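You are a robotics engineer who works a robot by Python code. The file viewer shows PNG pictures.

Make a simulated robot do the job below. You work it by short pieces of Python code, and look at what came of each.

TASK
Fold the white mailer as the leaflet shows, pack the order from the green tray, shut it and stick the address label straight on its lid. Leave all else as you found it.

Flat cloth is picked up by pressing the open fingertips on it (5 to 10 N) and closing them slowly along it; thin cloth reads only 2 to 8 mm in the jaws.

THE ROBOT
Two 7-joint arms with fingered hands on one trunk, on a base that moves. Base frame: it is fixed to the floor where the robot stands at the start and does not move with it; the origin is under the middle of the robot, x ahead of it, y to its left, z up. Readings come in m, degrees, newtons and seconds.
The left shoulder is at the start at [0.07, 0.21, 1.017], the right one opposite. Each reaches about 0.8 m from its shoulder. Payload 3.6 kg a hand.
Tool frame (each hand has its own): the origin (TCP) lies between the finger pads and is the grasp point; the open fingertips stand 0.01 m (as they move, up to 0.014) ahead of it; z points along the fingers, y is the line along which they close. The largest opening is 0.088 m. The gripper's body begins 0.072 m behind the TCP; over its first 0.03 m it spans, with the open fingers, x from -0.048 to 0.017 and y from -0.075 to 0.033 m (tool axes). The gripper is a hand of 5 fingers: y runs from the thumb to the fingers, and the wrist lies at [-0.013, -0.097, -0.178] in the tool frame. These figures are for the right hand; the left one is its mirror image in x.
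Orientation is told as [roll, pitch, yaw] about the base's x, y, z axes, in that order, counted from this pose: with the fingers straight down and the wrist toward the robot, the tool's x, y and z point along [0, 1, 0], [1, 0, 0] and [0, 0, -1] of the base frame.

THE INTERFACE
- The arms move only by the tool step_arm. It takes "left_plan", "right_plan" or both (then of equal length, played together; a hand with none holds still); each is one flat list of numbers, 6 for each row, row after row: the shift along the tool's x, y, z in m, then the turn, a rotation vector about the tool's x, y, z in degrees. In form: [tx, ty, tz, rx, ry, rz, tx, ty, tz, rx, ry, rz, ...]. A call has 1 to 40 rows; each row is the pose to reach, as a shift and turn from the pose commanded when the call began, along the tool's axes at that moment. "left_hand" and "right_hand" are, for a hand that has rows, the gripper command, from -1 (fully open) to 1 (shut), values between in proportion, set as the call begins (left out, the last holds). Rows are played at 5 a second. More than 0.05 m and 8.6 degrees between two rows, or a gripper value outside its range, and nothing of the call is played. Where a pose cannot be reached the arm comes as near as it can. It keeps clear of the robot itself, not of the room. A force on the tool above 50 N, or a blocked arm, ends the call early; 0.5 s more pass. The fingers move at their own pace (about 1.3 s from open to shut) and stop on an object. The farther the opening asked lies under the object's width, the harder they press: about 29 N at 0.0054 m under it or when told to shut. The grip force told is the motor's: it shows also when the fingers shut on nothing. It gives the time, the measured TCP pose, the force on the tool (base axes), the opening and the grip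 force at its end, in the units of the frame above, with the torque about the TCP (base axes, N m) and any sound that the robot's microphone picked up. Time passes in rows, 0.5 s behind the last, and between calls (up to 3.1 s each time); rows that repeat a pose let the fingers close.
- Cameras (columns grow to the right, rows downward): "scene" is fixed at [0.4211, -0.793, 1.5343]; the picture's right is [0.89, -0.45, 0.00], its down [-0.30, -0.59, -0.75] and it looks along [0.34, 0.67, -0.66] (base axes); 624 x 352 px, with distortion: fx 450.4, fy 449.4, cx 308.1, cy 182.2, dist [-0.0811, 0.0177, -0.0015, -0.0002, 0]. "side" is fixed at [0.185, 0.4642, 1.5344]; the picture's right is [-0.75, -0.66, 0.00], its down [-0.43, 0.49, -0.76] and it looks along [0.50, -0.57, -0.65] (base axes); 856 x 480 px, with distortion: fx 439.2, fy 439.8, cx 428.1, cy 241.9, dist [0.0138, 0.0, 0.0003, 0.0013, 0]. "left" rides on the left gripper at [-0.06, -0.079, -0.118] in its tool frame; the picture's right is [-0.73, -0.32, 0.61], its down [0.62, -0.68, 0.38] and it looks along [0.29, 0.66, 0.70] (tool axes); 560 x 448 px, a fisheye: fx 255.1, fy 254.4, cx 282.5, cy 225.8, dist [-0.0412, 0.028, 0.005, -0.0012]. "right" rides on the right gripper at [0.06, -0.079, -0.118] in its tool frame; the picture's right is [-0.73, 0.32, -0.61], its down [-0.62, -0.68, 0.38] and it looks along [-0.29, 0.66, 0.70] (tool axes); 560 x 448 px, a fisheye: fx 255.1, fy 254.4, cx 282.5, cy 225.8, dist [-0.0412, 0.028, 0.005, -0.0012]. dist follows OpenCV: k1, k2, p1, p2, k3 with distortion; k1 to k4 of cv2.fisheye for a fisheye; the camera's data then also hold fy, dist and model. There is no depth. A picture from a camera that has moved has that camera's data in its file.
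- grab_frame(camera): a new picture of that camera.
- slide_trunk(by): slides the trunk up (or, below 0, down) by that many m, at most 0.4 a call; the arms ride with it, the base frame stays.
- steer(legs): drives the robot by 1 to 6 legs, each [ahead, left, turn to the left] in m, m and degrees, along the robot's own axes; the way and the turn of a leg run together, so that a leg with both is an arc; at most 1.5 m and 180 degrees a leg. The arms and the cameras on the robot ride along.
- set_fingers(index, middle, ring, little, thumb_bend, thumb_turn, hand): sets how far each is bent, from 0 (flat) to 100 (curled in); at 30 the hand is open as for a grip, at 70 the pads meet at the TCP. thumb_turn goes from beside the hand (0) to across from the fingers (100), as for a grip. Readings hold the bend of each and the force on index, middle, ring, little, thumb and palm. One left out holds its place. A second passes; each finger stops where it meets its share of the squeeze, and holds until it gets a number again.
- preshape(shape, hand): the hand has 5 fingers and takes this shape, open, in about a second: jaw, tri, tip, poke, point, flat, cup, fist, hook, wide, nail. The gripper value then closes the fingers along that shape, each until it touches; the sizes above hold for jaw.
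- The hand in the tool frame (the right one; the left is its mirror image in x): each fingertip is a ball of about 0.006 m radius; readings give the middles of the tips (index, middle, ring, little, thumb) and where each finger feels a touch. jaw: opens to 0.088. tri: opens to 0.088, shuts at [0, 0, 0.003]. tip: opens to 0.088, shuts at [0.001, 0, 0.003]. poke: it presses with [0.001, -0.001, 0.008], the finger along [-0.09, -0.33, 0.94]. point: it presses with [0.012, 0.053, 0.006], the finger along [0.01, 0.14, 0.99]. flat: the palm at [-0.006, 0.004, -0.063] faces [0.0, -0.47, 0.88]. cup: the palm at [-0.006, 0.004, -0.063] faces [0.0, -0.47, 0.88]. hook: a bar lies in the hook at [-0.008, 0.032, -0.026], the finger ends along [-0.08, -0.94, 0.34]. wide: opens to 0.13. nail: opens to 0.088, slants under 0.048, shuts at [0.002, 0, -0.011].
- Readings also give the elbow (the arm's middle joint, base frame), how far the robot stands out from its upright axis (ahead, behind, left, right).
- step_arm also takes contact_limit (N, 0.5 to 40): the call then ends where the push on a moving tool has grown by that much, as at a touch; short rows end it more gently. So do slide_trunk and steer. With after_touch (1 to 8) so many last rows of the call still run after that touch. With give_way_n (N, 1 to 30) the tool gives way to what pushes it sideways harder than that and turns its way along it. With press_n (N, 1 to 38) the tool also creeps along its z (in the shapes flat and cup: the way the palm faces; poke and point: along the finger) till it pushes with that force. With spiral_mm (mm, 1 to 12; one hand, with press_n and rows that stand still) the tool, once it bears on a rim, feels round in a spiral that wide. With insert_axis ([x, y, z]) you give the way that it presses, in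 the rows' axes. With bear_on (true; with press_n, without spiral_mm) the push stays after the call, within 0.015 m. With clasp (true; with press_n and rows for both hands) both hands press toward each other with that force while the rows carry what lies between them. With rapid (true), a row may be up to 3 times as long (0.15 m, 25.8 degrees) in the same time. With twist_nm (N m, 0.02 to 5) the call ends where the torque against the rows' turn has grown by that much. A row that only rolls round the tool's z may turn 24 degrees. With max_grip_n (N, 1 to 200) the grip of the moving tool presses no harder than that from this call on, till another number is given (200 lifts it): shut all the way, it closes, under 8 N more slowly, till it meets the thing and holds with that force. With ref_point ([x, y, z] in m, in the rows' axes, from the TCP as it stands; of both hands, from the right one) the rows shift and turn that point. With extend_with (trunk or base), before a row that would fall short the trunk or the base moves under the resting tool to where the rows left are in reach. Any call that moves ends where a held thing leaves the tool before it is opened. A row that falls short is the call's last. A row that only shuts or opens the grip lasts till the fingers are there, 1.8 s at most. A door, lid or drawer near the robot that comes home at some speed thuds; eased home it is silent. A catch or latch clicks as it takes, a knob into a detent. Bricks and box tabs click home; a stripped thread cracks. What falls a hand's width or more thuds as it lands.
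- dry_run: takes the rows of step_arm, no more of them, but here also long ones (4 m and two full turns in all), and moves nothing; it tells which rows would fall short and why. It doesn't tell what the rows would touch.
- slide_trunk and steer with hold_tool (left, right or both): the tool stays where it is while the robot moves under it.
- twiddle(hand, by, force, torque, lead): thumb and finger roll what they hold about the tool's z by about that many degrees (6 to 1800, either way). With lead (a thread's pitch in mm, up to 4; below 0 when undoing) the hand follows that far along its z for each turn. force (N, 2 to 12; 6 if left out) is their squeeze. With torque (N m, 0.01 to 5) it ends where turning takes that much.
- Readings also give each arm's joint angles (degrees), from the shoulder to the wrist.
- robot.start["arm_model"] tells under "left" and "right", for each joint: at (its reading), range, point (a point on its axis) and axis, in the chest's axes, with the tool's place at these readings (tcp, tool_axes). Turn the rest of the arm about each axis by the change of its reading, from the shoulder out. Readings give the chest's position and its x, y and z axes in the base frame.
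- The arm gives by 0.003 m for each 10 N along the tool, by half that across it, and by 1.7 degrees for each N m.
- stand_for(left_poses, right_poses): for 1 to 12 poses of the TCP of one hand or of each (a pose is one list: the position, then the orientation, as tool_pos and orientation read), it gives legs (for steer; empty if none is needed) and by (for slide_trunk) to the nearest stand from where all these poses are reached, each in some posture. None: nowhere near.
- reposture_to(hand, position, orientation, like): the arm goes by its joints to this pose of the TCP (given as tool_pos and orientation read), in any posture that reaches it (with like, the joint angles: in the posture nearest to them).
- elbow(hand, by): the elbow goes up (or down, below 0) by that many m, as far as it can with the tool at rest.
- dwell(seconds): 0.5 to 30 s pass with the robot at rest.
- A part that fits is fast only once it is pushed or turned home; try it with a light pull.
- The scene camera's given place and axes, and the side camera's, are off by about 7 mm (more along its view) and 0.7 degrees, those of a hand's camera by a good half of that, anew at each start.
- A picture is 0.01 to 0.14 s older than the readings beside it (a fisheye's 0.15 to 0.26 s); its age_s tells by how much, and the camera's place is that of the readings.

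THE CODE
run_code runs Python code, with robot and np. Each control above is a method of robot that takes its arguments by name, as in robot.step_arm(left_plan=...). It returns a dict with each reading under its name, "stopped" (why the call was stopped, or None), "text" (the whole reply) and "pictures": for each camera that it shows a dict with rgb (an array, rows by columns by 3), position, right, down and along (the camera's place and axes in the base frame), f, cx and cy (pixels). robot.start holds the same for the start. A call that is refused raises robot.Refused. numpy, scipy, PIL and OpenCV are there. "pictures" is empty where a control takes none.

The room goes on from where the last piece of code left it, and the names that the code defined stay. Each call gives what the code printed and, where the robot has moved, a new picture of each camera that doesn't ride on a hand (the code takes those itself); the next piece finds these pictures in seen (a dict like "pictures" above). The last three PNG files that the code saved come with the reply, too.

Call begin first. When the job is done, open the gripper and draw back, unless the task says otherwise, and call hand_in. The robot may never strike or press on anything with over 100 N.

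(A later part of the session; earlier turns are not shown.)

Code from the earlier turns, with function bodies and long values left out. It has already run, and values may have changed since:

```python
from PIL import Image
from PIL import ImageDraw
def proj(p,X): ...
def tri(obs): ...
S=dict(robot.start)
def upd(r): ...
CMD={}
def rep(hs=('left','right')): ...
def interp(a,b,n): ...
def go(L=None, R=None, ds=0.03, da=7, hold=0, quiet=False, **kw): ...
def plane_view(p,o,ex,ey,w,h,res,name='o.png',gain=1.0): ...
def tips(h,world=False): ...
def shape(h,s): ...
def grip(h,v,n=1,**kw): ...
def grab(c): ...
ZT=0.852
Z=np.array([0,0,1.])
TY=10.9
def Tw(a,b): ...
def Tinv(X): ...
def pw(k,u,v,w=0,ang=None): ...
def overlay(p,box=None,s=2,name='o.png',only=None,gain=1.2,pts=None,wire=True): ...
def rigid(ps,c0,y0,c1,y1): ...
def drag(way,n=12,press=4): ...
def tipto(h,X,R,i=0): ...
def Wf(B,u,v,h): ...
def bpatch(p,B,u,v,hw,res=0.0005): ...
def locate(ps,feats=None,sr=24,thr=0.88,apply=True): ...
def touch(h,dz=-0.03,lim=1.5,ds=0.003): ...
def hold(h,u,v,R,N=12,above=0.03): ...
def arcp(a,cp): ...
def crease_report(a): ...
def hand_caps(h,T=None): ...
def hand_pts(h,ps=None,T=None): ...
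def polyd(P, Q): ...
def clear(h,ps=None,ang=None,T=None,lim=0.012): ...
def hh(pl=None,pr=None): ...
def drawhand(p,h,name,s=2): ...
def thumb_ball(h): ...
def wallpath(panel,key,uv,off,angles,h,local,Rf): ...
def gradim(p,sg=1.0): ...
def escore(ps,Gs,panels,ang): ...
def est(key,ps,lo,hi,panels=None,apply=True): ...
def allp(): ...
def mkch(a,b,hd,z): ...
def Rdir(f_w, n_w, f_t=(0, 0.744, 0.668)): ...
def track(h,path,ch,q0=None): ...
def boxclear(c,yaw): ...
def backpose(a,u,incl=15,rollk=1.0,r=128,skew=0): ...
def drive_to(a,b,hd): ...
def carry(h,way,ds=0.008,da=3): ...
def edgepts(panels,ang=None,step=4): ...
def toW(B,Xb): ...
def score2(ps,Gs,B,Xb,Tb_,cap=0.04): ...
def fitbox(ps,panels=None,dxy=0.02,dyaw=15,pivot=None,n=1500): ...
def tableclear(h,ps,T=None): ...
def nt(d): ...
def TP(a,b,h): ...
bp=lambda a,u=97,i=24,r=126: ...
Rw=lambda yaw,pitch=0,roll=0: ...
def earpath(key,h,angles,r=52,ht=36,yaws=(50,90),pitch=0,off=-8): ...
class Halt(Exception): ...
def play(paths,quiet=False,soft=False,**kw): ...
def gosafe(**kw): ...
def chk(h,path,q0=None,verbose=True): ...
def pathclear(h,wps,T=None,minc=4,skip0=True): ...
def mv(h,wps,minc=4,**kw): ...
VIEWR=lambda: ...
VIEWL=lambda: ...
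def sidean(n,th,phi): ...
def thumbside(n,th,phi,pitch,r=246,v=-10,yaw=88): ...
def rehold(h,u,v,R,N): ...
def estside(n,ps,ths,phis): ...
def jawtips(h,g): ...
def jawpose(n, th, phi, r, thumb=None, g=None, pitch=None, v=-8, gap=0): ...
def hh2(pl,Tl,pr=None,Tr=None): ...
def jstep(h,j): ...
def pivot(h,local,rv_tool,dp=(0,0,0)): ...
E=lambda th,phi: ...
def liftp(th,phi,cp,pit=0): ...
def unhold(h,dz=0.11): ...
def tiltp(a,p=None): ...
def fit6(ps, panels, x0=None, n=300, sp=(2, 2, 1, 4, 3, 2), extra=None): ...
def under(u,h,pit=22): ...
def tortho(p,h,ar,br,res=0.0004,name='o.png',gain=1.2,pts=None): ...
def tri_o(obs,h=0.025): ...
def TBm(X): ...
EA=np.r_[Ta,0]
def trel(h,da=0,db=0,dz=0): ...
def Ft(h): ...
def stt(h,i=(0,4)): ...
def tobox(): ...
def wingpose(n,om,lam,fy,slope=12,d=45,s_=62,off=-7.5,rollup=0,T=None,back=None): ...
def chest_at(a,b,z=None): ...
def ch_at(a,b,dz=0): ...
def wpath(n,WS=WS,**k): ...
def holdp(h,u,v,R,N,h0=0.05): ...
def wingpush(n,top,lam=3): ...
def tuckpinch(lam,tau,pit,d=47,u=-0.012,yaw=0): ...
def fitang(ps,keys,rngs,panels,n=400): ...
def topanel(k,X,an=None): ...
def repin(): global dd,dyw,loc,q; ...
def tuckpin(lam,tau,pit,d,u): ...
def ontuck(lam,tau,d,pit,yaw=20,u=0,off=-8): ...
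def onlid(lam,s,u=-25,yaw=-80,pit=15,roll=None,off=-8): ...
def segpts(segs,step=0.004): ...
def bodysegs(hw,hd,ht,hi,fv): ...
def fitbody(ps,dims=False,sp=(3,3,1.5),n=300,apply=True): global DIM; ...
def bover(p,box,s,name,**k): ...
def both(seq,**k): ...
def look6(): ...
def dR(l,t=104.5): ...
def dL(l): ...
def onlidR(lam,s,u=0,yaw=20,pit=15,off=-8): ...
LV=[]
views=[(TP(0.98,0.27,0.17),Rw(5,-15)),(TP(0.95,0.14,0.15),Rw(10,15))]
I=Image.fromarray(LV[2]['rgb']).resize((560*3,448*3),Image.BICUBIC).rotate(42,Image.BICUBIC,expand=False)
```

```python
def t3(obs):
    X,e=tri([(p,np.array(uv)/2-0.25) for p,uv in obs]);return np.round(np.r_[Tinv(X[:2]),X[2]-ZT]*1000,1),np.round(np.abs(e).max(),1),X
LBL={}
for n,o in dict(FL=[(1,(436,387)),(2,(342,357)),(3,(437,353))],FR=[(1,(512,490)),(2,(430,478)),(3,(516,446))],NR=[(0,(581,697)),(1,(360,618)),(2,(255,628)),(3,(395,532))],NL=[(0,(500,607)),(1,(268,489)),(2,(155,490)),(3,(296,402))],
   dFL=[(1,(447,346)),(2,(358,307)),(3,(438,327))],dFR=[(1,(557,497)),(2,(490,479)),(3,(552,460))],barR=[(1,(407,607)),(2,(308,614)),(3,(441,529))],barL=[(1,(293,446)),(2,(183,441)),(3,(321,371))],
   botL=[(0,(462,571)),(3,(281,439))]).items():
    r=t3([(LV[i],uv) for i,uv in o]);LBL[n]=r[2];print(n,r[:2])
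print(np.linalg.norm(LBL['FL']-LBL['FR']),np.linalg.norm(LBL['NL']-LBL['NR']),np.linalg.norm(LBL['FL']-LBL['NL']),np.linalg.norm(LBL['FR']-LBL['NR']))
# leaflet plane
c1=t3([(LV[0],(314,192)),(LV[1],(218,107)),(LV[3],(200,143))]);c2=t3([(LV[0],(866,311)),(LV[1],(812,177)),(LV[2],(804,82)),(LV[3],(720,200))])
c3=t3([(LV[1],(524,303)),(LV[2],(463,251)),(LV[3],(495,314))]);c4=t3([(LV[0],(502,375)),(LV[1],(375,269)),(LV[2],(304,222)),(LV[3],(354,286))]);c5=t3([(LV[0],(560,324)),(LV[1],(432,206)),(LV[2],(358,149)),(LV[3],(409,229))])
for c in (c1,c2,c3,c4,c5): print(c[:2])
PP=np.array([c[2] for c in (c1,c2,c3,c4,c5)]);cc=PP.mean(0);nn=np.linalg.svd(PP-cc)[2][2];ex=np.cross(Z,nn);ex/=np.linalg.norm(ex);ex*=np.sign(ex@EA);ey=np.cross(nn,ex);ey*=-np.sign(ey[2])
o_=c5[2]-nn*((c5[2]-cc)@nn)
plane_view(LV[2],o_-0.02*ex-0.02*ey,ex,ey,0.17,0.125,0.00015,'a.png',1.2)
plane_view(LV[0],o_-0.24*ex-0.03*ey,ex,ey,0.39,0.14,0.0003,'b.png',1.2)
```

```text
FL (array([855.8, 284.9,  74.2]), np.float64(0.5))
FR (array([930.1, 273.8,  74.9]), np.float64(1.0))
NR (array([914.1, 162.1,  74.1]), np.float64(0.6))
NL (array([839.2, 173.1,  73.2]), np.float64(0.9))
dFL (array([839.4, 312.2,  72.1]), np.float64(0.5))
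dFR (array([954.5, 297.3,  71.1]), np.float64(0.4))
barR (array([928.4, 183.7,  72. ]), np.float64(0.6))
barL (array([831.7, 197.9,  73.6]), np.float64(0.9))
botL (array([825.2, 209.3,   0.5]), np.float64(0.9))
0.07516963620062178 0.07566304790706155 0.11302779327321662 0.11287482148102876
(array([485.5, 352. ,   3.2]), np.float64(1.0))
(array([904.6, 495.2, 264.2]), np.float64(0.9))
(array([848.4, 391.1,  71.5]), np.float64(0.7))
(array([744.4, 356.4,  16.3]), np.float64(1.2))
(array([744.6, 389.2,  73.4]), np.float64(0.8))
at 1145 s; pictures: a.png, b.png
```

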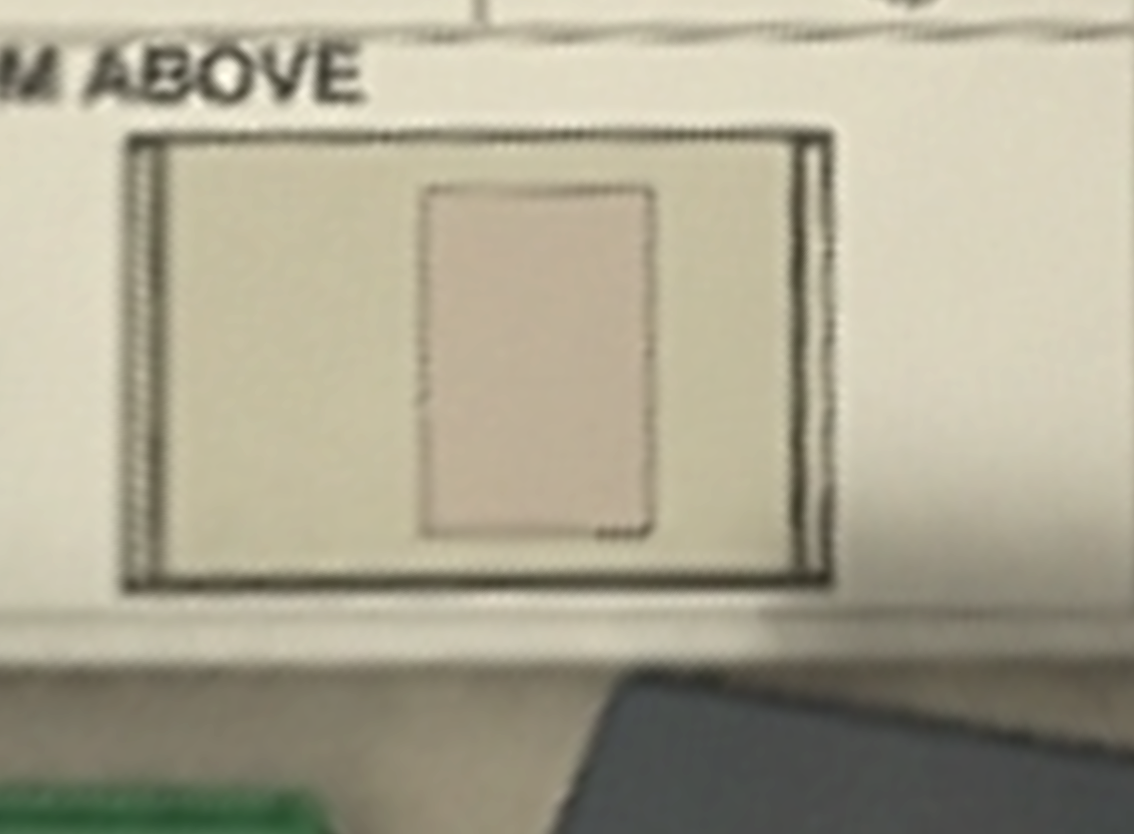

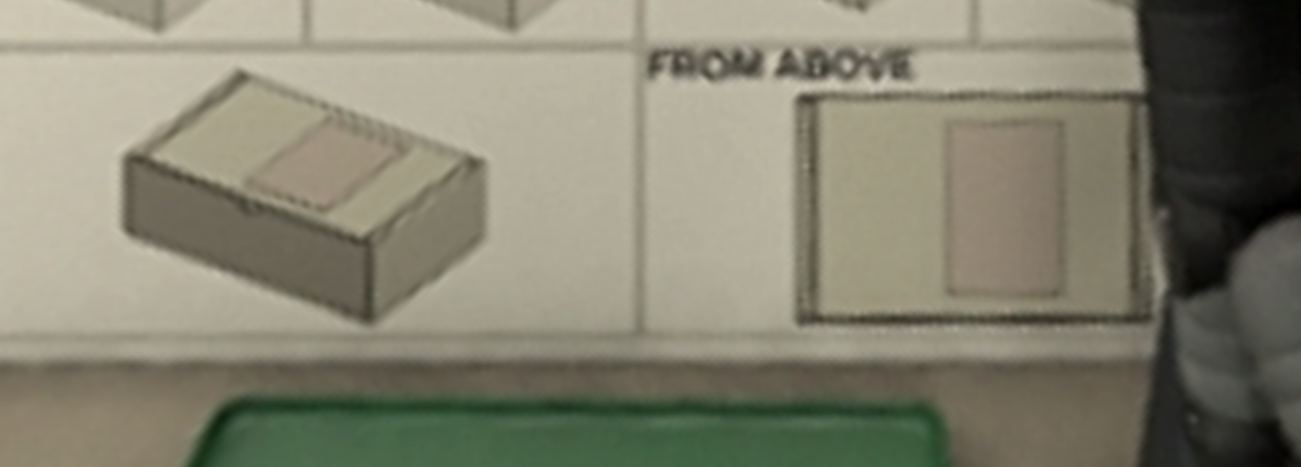

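```python
go(R=(TP(0.86,0.08,0.19),Rw(-8,25)),quiet=True)
shape('right','tri');upd(robot.dwell(seconds=0.8))
for g in (-1,0,0.4,0.6,0.8,1):
    grip('right',g,n=6,max_grip_n=8);print(g,np.round(tips('right',False)*1000,1).tolist(),S['right_gripper_width'],S['right_finger forces'],S['right_bend'])
pc=grab('right');overlay(pc,name='a.png',wire=False)
grip('right',0.3,n=5)
LN=(LBL['NL']+LBL['NR'])/2;LD=(LBL['FL']+LBL['FR'])/2-LN;LD[2]=0;LD/=np.linalg.norm(LD);lyaw=np.degrees(np.arctan2(LD[1],LD[0]))-TY;print(lyaw)
for ra,rb in [(0.60,-0.453),(0.60,-0.53),(0.55,-0.55),(0.65,-0.55)]:
  for pit in (60,70):
    path=[(LN-0.08*LD+0.03*Z,Rw(lyaw,pit)),(LN+0.012*LD,Rw(lyaw,pit)),(LN+0.03*LD+0.08*Z,Rw(lyaw,pit))]
    b=track('right',path,ch_at(ra,rb));print(ra,rb,pit,None if b is None else (round(b[0],4),round(b[1],2),np.round(b[2][1])))
```

```text
-1 [[7.7, 48.8, 1.7], [-7.2, 49.6, 2.8], [-21.3, -6.1, -46.6], [-30.8, -6.8, -51.9], [0.0, -49.9, 1.1]] 0.0818 [0.0, 0.0, 0.1, 0.1, 0.0, 0.1] [30.0, 30.0, 95.0, 96.0, 36.0, 97.0]
0 [[7.3, 28.5, 2.6], [-6.8, 27.9, 3.0], [-20.8, -5.9, -46.2], [-30.2, -7.2, -51.6], [0.0, -29.6, 2.3]] 0.044 [0.0, 0.1, 0.0, 0.0, 0.1, 0.0] [49.0, 50.0, 95.0, 96.0, 50.0, 100.0]
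0.4 [[6.6, 19.3, 3.2], [-8.2, 19.4, 2.6], [-20.8, -5.9, -46.2], [-30.2, -7.2, -51.6], [0.4, -20.1, 3.3]] 0.0258 [0.1, 0.0, 0.0, 0.0, 0.1, 0.0] [58.0, 58.0, 95.0, 96.0, 58.0, 100.0]
0.6 [[7.2, 13.5, 2.9], [-7.5, 14.0, 2.7], [-20.8, -5.9, -46.2], [-30.2, -7.2, -51.6], [0.3, -15.7, 2.5]] 0.0174 [0.0, 0.1, 0.0, 0.0, 0.0, 0.1] [63.0, 62.0, 95.0, 97.0, 62.0, 100.0]
0.8 [[8.0, 10.1, 2.9], [-7.8, 10.7, 2.9], [-20.8, -5.9, -46.2], [-30.9, -7.0, -52.4], [0.0, -11.6, 3.2]] 0.0084 [0.1, 0.0, 0.0, 0.0, 0.1, 0.0] [66.0, 66.0, 95.0, 96.0, 66.0, 100.0]
1 [[7.4, 2.9, 3.0], [-6.5, 2.5, 3.1], [-20.6, -4.2, -54.0], [-30.9, -4.8, -58.9], [0.9, -2.3, 2.0]] 0.0002 [0.1, 0.0, 0.0, 0.0, 0.0, 0.0] [70.0, 71.0, 100.0, 100.0, 70.0, 100.0]
-8.289131473369977
0.6 -0.453 60 (np.float64(0.0), np.float64(0.6), array([  8.,  13.,  -4.,  92., -69., -13.,  81.]))
0.6 -0.453 70 (np.float64(0.0), np.float64(0.63), array([ 13.,  29., -26.,  85.,  82.,  35., -54.]))
0.6 -0.53 60 (np.float64(0.0), np.float64(0.62), array([ 24.,  16., -13.,  71., -89., -16., 107.]))
0.6 -0.53 70 (np.float64(0.0), np.float64(0.55), array([ 27.,  20., -25.,  63.,  66.,  31., -39.]))
0.55 -0.55 60 (np.float64(0.0), np.float64(0.65), array([ 29.,   7.,  10.,  61., -30.,   7.,  32.]))
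0.55 -0.55 70 (np.float64(0.0), np.float64(0.59), array([ 37.,  28., -42.,  51.,  74.,  38., -29.]))
0.65 -0.55 60 (np.float64(0.0), np.float64(0.62), array([ 30.,  15., -25.,  66., -85., -24., 107.]))
0.65 -0.55 70 (np.float64(0.0), np.float64(0.57), array([ 33.,  16., -32.,  56.,  71.,  36., -44.]))
at 1163 s; pictures: scene, side, a.png
```

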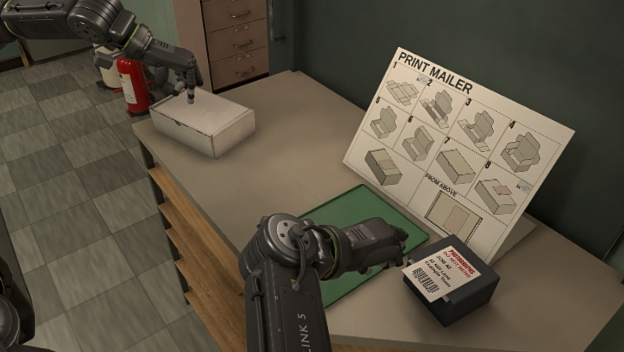

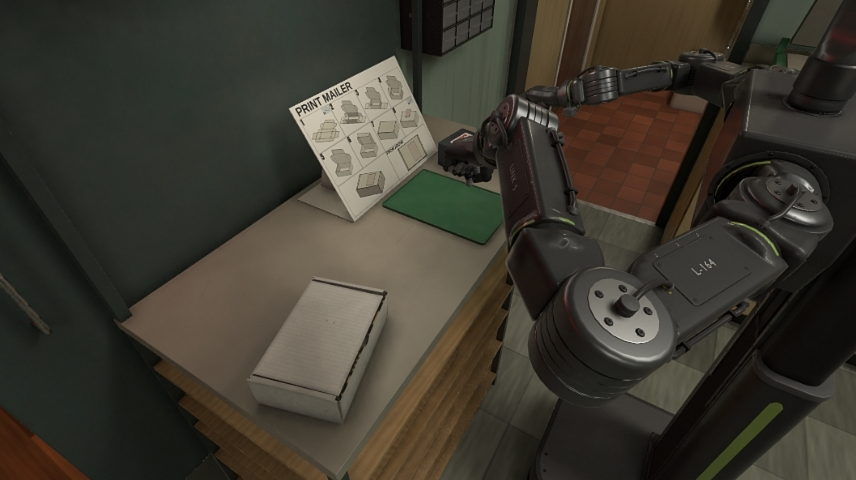

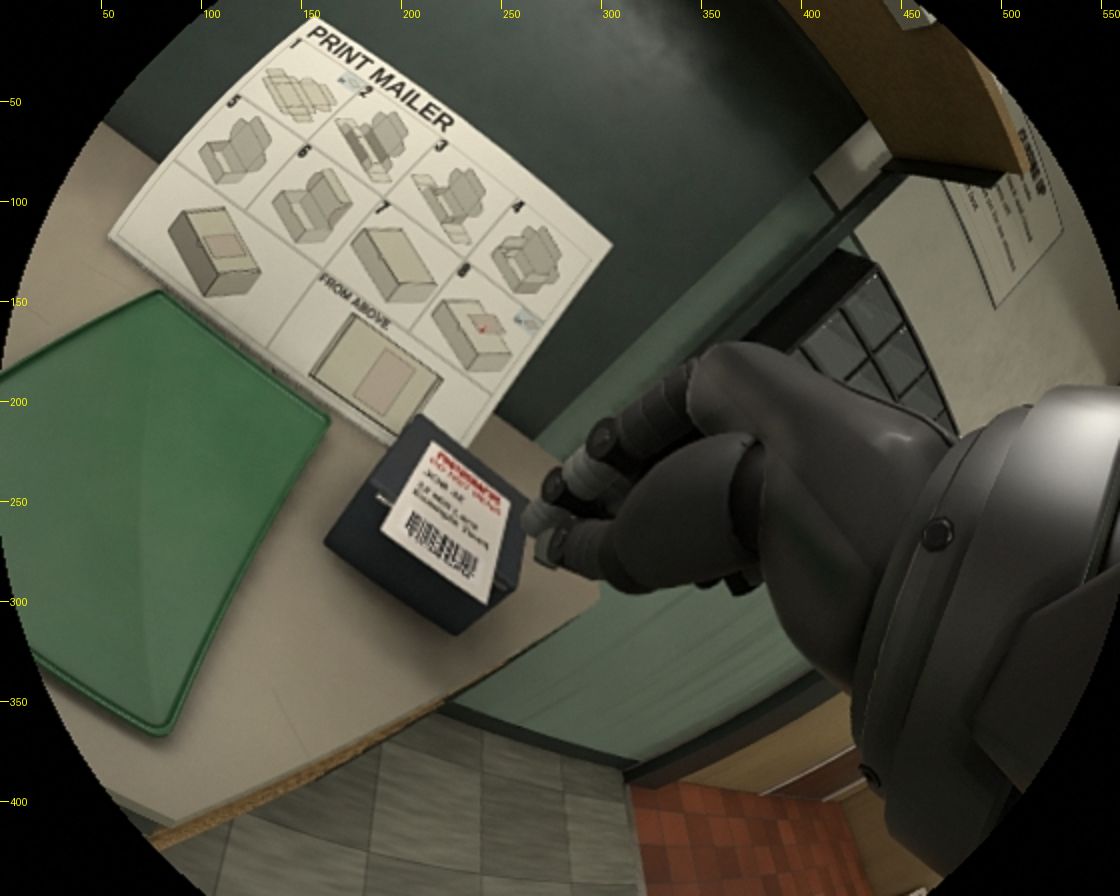

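```python
tortho(pc,0.0,(0.68,1.05),(-0.06,0.30),0.0004,'a.png',1.1)
drive_to(0.60,-0.53,10.9)
PIT=65;RL=Rw(lyaw,PIT);pre=(LN-0.05*LD+0.04*Z,RL)
path=interp(CMD['right'],(LN-0.09*LD+0.08*Z,Rw(lyaw,45)),3)+interp((LN-0.09*LD+0.08*Z,Rw(lyaw,45)),pre,3)+[(LN+0.012*LD,RL)]
chk('right',path)
X,Rd,N=hand_pts('right',(LN+0.010*LD,RL));
for n in sorted(set(N)):
    idx=[i for i,x in enumerate(N) if x==n];i=idx[np.argmin(X[idx,2]-Rd[idx])];print(n,TBm(X[i:i+1]),round(Rd[i]*1000))
```

```text
None [0.0522, -0.338, 10.5] [ 0.6006 -0.5299]
    ([57, 66, -68, 126, 8, -68, 80], np.float64(0.0), 13)
    ([47, 61, -61, 121, -5, -63, 81], np.float64(0.0), 17)
    ([36, 55, -52, 114, -17, -57, 81], np.float64(0.0), 23)
    ([26, 48, -41, 108, -32, -50, 82], np.float64(0.0), 31)
    ([19, 39, -32, 101, -48, -40, 87], np.float64(0.0), 40)
    ([16, 30, -25, 93, -72, -31, 100], np.float64(0.0), 49)
    ([30, 27, -37, 68, -88, -33, 126], np.float64(0.0), 46)
cam [[792.7  35.1  48. ]] 20
i1 [[868.7 166.3 115.8]] 8
i2 [[871.3 183.  103.3]] 7
i3 [[872.7 191.6  91. ]] 6
l1 [[906.7 141.9 108.7]] 8
l2 [[903.8 136.8  91.6]] 7
l3 [[900.4 123.4  89. ]] 6
m1 [[884.1 168.6 121.9]] 8
m2 [[886.  184.6 105.5]] 7
m3 [[886.2 188.1  91. ]] 6
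neck [[872.8  50.7  77.3]] 22
palm [[863.6  74.9  83.3]] 14
r1 [[897.4 156.  105.2]] 8
r2 [[895.4 145.6  86. ]] 7
r3 [[895.4 145.6  86. ]] 6
t1 [[868.1 121.7  74.1]] 13
t2 [[874.6 155.4  59. ]] 8
t3 [[878.1 174.1  50.5]] 8
wrist [[861.8 -24.6  60.9]] 42
at 1165 s; pictures: scene, side, a.png
```

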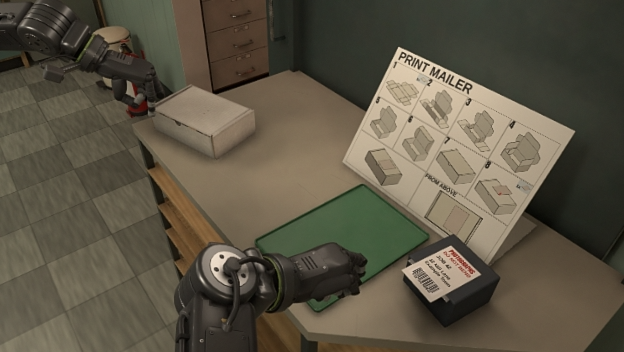

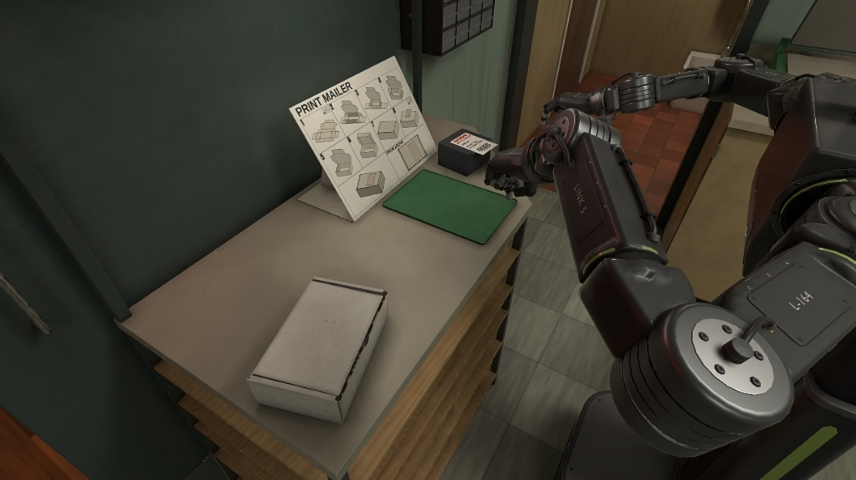

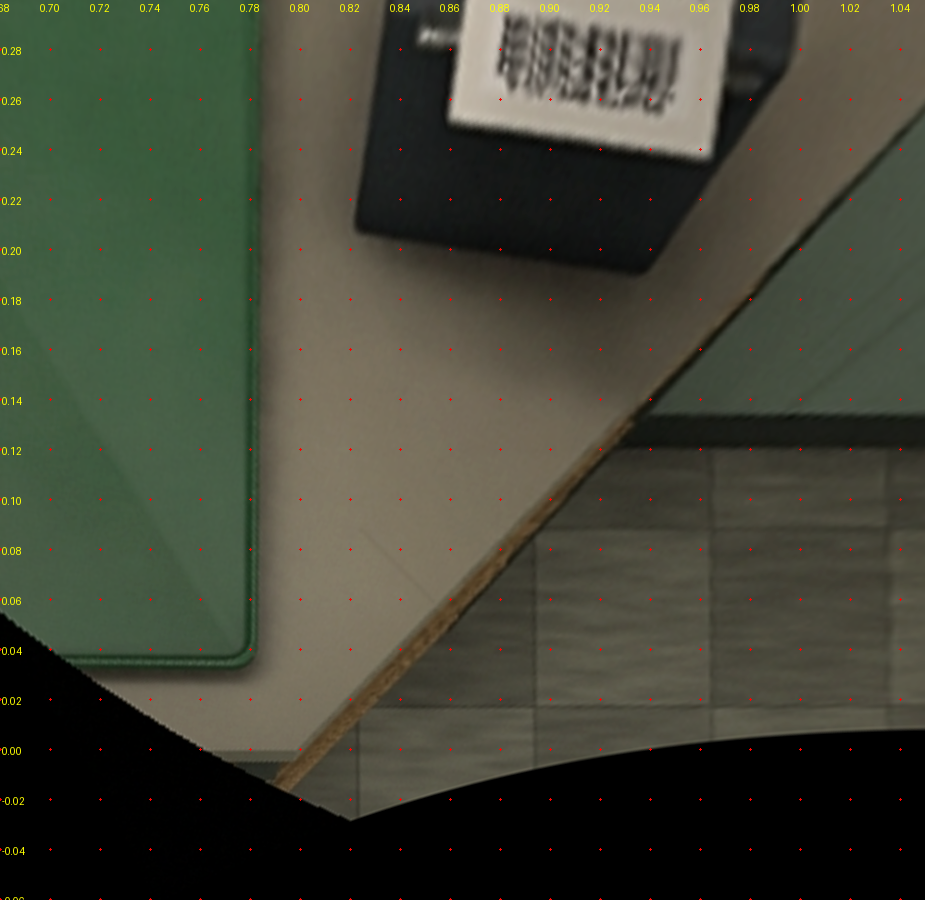

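```python
PIT=66;RL=Rw(lyaw,PIT)
grip('right',0.4,n=3)
go(R=[(LN-0.09*LD+0.08*Z,Rw(lyaw,45)),(LN-0.05*LD+0.04*Z,RL)],ds=0.02,da=5,hold=1,quiet=True);rep(['right']);print(S['right_elbow'])
go(R=(LN-0.03*LD+0.002*Z,RL),ds=0.005,hold=2,quiet=True,contact_limit=3);rep(['right']);stt('right',[0,1,4])
pc=grab('right');
def lover(p,pts,box=None,s=2,name='a.png',tp=None):
    im=Image.fromarray(p['rgb']);box=box or (0,0,*im.size);I=im.crop(box).resize(((box[2]-box[0])*s,(box[3]-box[1])*s),Image.BICUBIC);d=ImageDraw.Draw(I)
    for poly,col in pts:
        poly=np.array(poly);X=np.vstack([np.linspace(poly[i],poly[(i+1)%len(poly)],8) for i in range(len(poly))]);uv=(proj(p,X)+0.5-box[:2])*s;d.line([tuple(x) for x in uv],fill=col)
    for x in range(-(-box[0]//20)*20,box[2],20): d.line([(x+.5-box[0])*s,0,(x+.5-box[0])*s,6],fill=(255,255,0));d.text(((x-box[0])*s-8,8),str(x),fill=(255,255,0))
    for y in range(-(-box[1]//20)*20,box[3],20): d.line([0,(y+.5-box[1])*s,6,(y+.5-box[1])*s],fill=(255,255,0));d.text((8,(y-box[1])*s-4),str(y),fill=(255,255,0))
    I.save(name)
LC=[LBL[k] for k in ('NL','NR','FR','FL')]
lover(pc,[(LC,(0,255,255))],(120,120,400,360),4,'a.png');lover(grab('scene'),[(LC,(0,255,255))],(330,200,530,352),5,'b.png')
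```

```text
R p [ 0.7403 -0.4805  0.967 ] o [-0.4, -66.0, 2.9] F [-0.1, 0.7, -0.6] w 0.026 g 0.0 ff [0.0, 0.1, 0.0, 0.0, 0.0, 0.0] q [43, 49, -72, 93, -58, -59, 118]
[0.3575, -0.7106, 1.0475]
R p [ 0.759  -0.4786  0.9287] o [-0.3, -66.1, 2.8] F [0.4, 0.2, -0.3] w 0.026 g 0.0 ff [0.1, 0.0, 0.1, 0.1, 0.1, 0.0] q [43, 43, -74, 81, -64, -58, 127]
r tips [[866.6, 148.7, 93.3], [880.9, 147.0, 93.3], [872.0, 131.2, 57.7]] F [-0.1  0.4 -0.3] ff [0.1, 0.0, 0.1, 0.1, 0.1, 0.0] w 0.026 0.0
at 1171 s; pictures: scene, side, a.png, b.png
```

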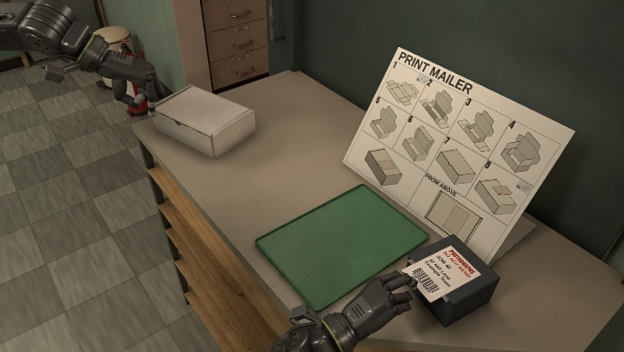

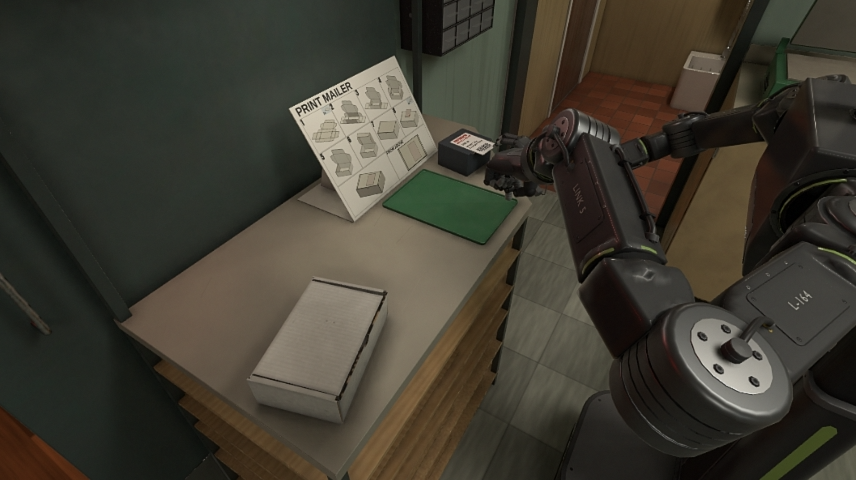

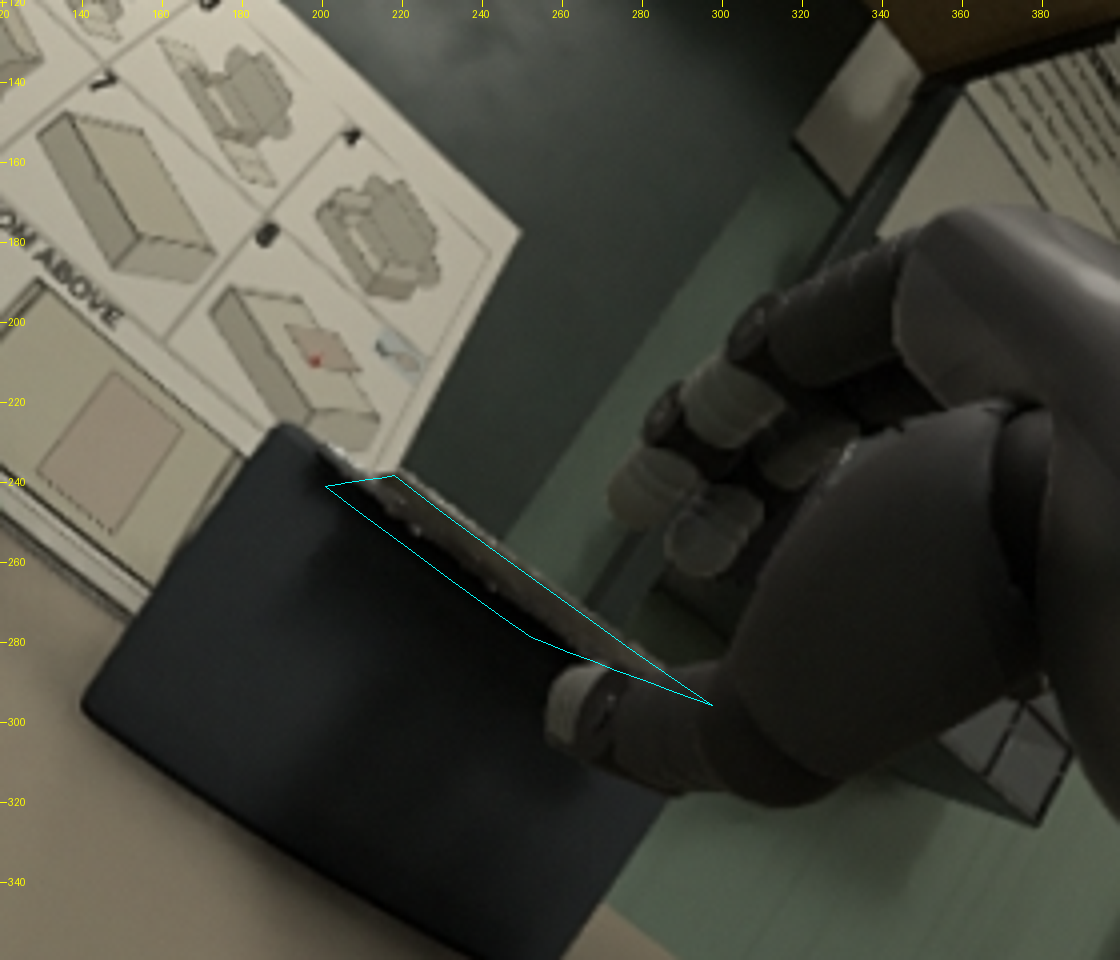

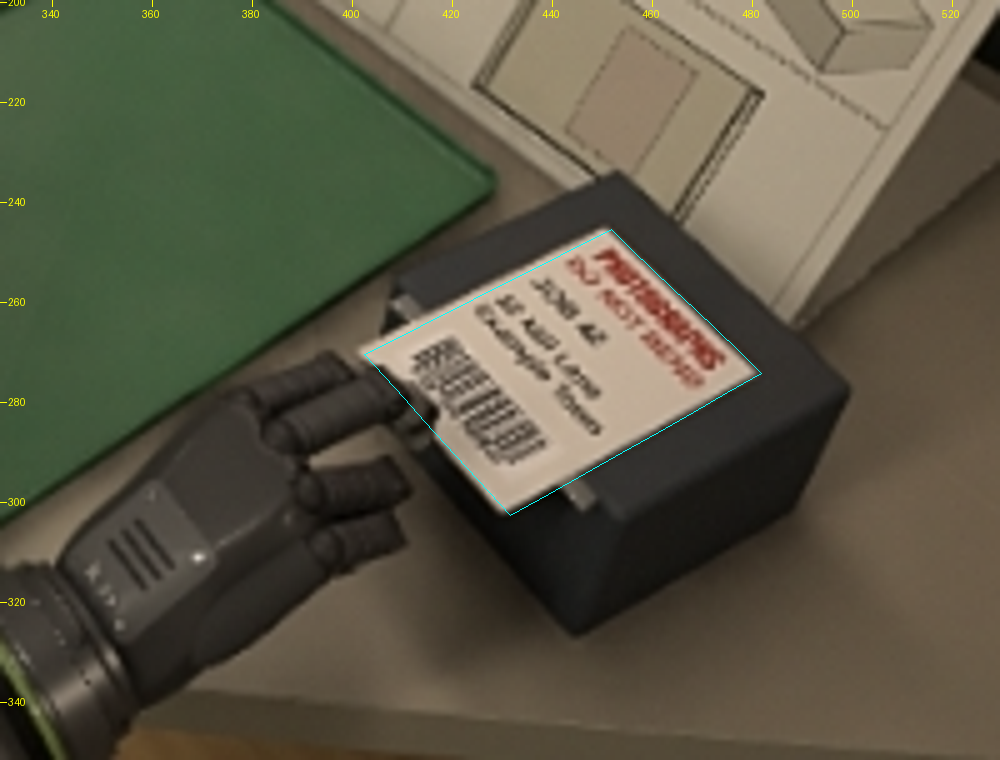

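```python
go(R=(LN+0.011*LD+0.0025*Z,RL),ds=0.004,hold=2,quiet=True,contact_limit=2.5);stt('right',[0,1,4])
grip('right',0.7,n=4,max_grip_n=6);stt('right',[0,1,4])
pc=grab('right');lover(pc,[(LC,(0,255,255))],(160,160,380,360),5,'c.png')
grip('right',1,n=8,max_grip_n=6);stt('right',[0,1,4]);print(np.round(tips('right',False)*1000,1))
pc=grab('right');lover(pc,[(LC,(0,255,255))],(160,160,380,360),5,'a.png');lover(grab('scene'),[(LC,(0,255,255))],(330,200,530,352),5,'b.png')
```

```text
r tips [[871.6, 190.6, 94.4], [886.0, 189.0, 94.5], [877.1, 173.0, 59.0]] F [-0.4 -0.4  0.4] ff [0.0, 0.0, 0.1, 0.0, 0.0, 0.0] w 0.026 0.1
r tips [[871.7, 189.4, 87.2], [885.4, 185.2, 87.9], [877.2, 176.5, 65.8]] F [ 0.1  1.2 -1. ] ff [0.0, 0.0, 0.0, 0.0, 0.1, 0.1] w 0.0128 0.1
r tips [[869.7, 185.1, 80.4], [885.7, 182.7, 79.8], [876.7, 178.5, 71.1]] F [ 1.  -0.4  0.6] ff [2.8, 2.8, 0.0, 0.0, 5.2, 0.0] w 0.0012 6.2
[[  8.3   4.2   3.2]
 [ -7.9   3.6   3.4]
 [-20.6  -6.2 -52.2]
 [-30.6  -6.4 -58.7]
 [  0.4  -6.6   1.9]]
at 1177 s; pictures: scene, side, c.png, a.png, b.png
```

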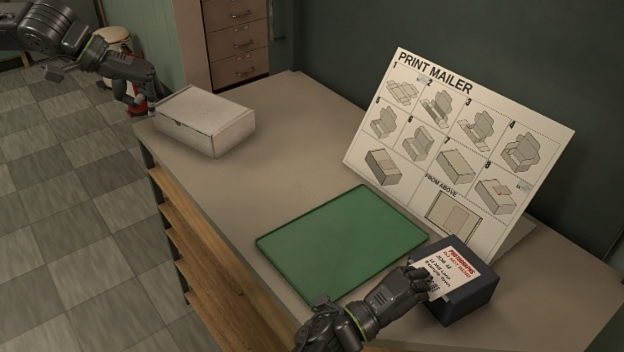

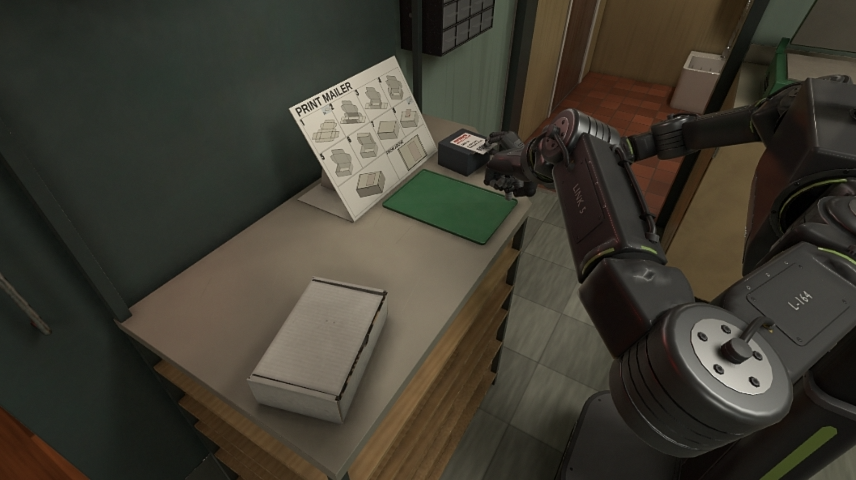

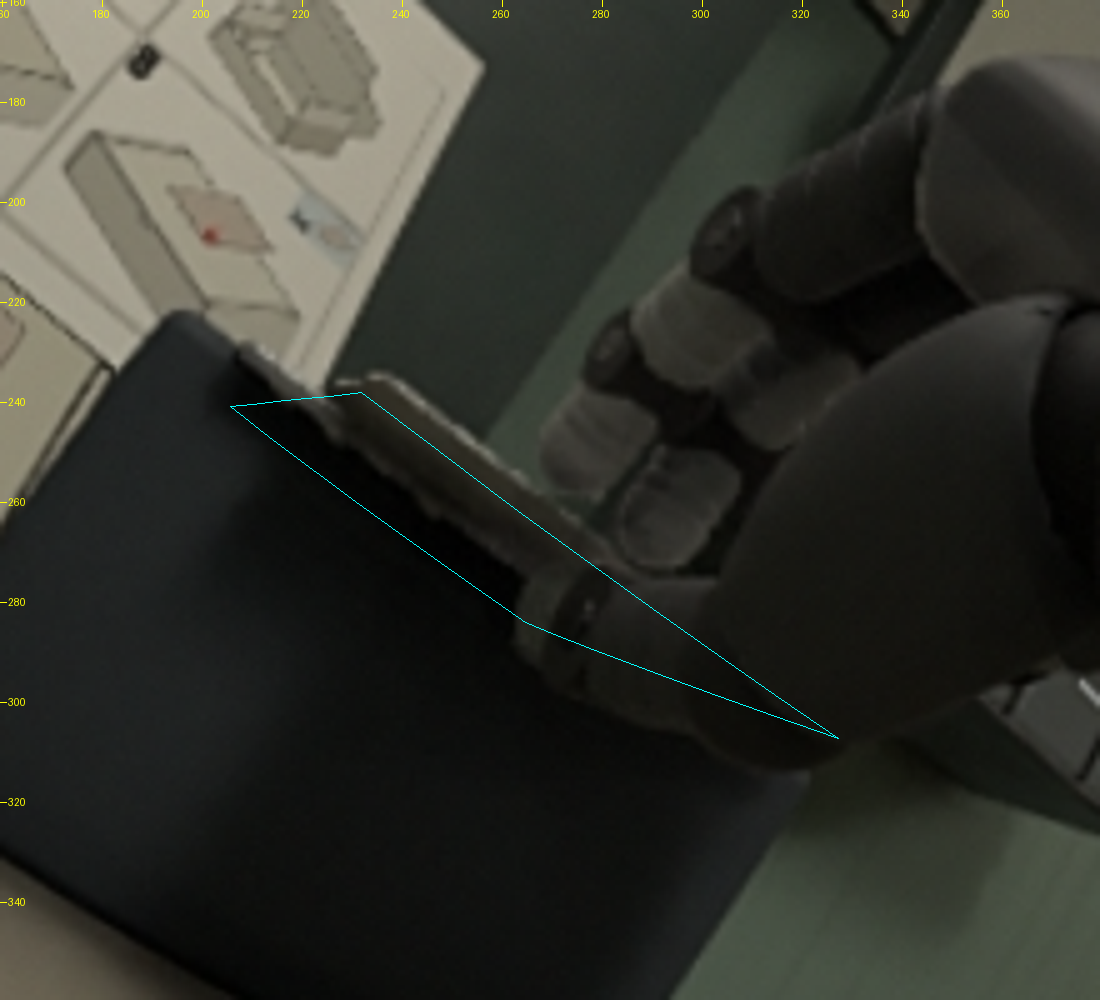

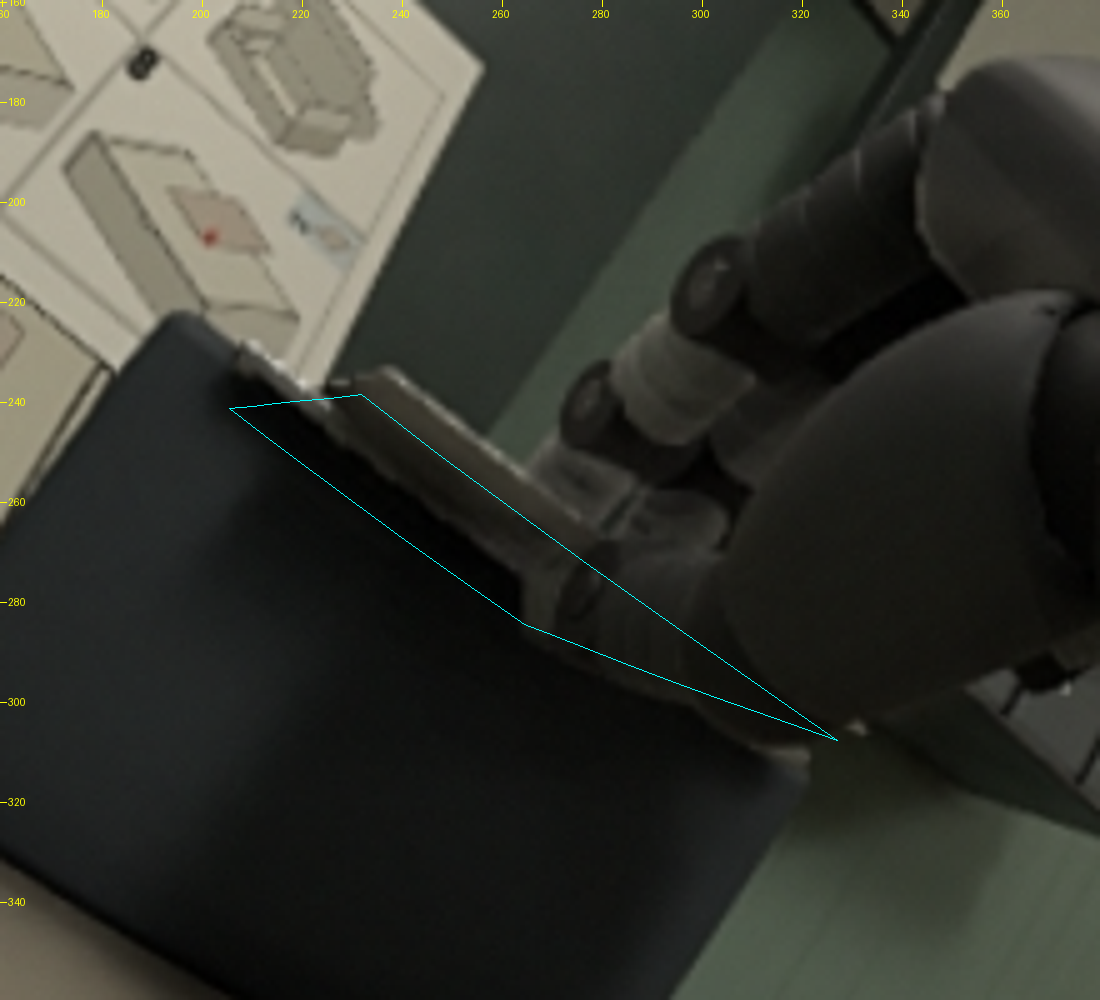

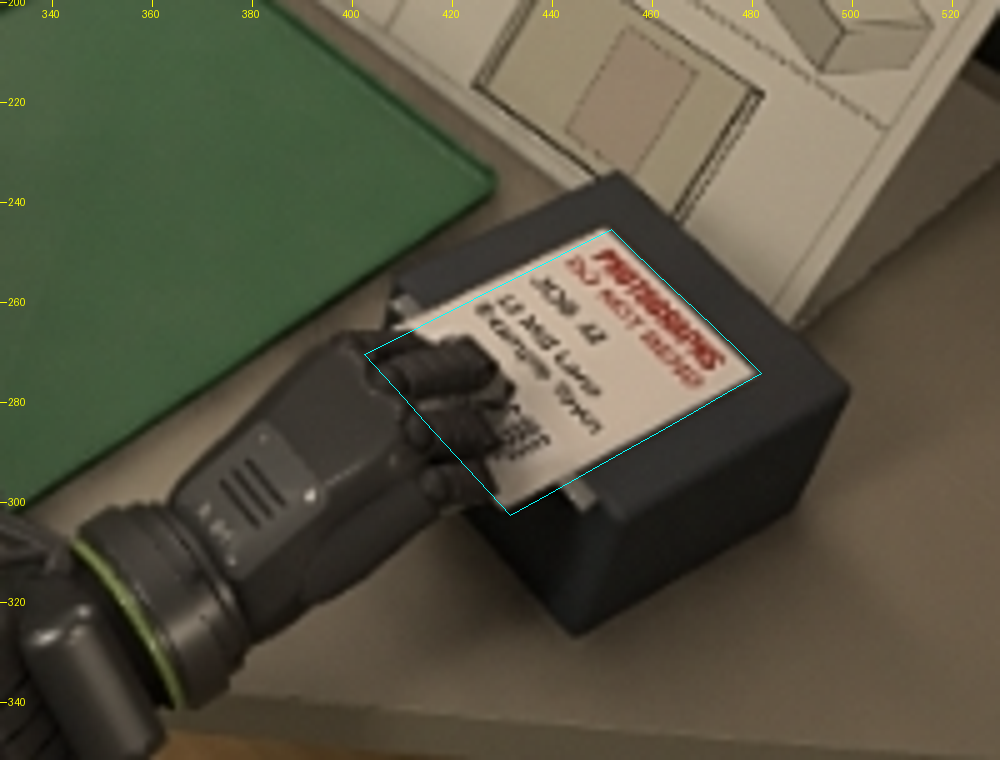

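```python
grip('right',1,n=3,max_grip_n=10)
G0=CMD['right'][0].copy()
for up,fw,pit in [(0.006,0.0008,65),(0.013,0.002,63),(0.022,0.005,61)]:
    go(R=(G0+up*Z+fw*LD,Rw(lyaw,pit)),ds=0.003,hold=2,quiet=True);stt('right',[0,4])
    if np.linalg.norm(Ft('right'))>5: break
pc=grab('right');lover(pc,[(LC,(0,255,255))],(160,160,380,360),5,'a.png');lover(grab('scene'),[(LC,(0,255,255))],(330,200,530,352),5,'b.png');lover(grab('side'),[(LC,(0,255,255))],(420,100,540,200),8,'c.png')
```

```text
r tips [[871.2, 185.3, 84.5], [877.1, 178.7, 75.9]] F [-0.   0.4  0.5] ff [4.2, 3.6, 0.0, 0.0, 7.6, 0.1] w 0.0005 10.2
r tips [[872.0, 186.4, 91.7], [877.8, 179.6, 83.2]] F [0.3 0.5 0.3] ff [4.2, 3.5, 0.0, 0.1, 7.2, 0.0] w 0.0005 9.8
r tips [[873.1, 189.7, 100.0], [879.3, 183.4, 92.7]] F [-1.1 -0.2 -0.5] ff [4.1, 3.4, 0.1, 0.1, 7.2, 0.0] w 0.0005 10.1
at 1182 s; pictures: scene, side, a.png, b.png, c.png
```

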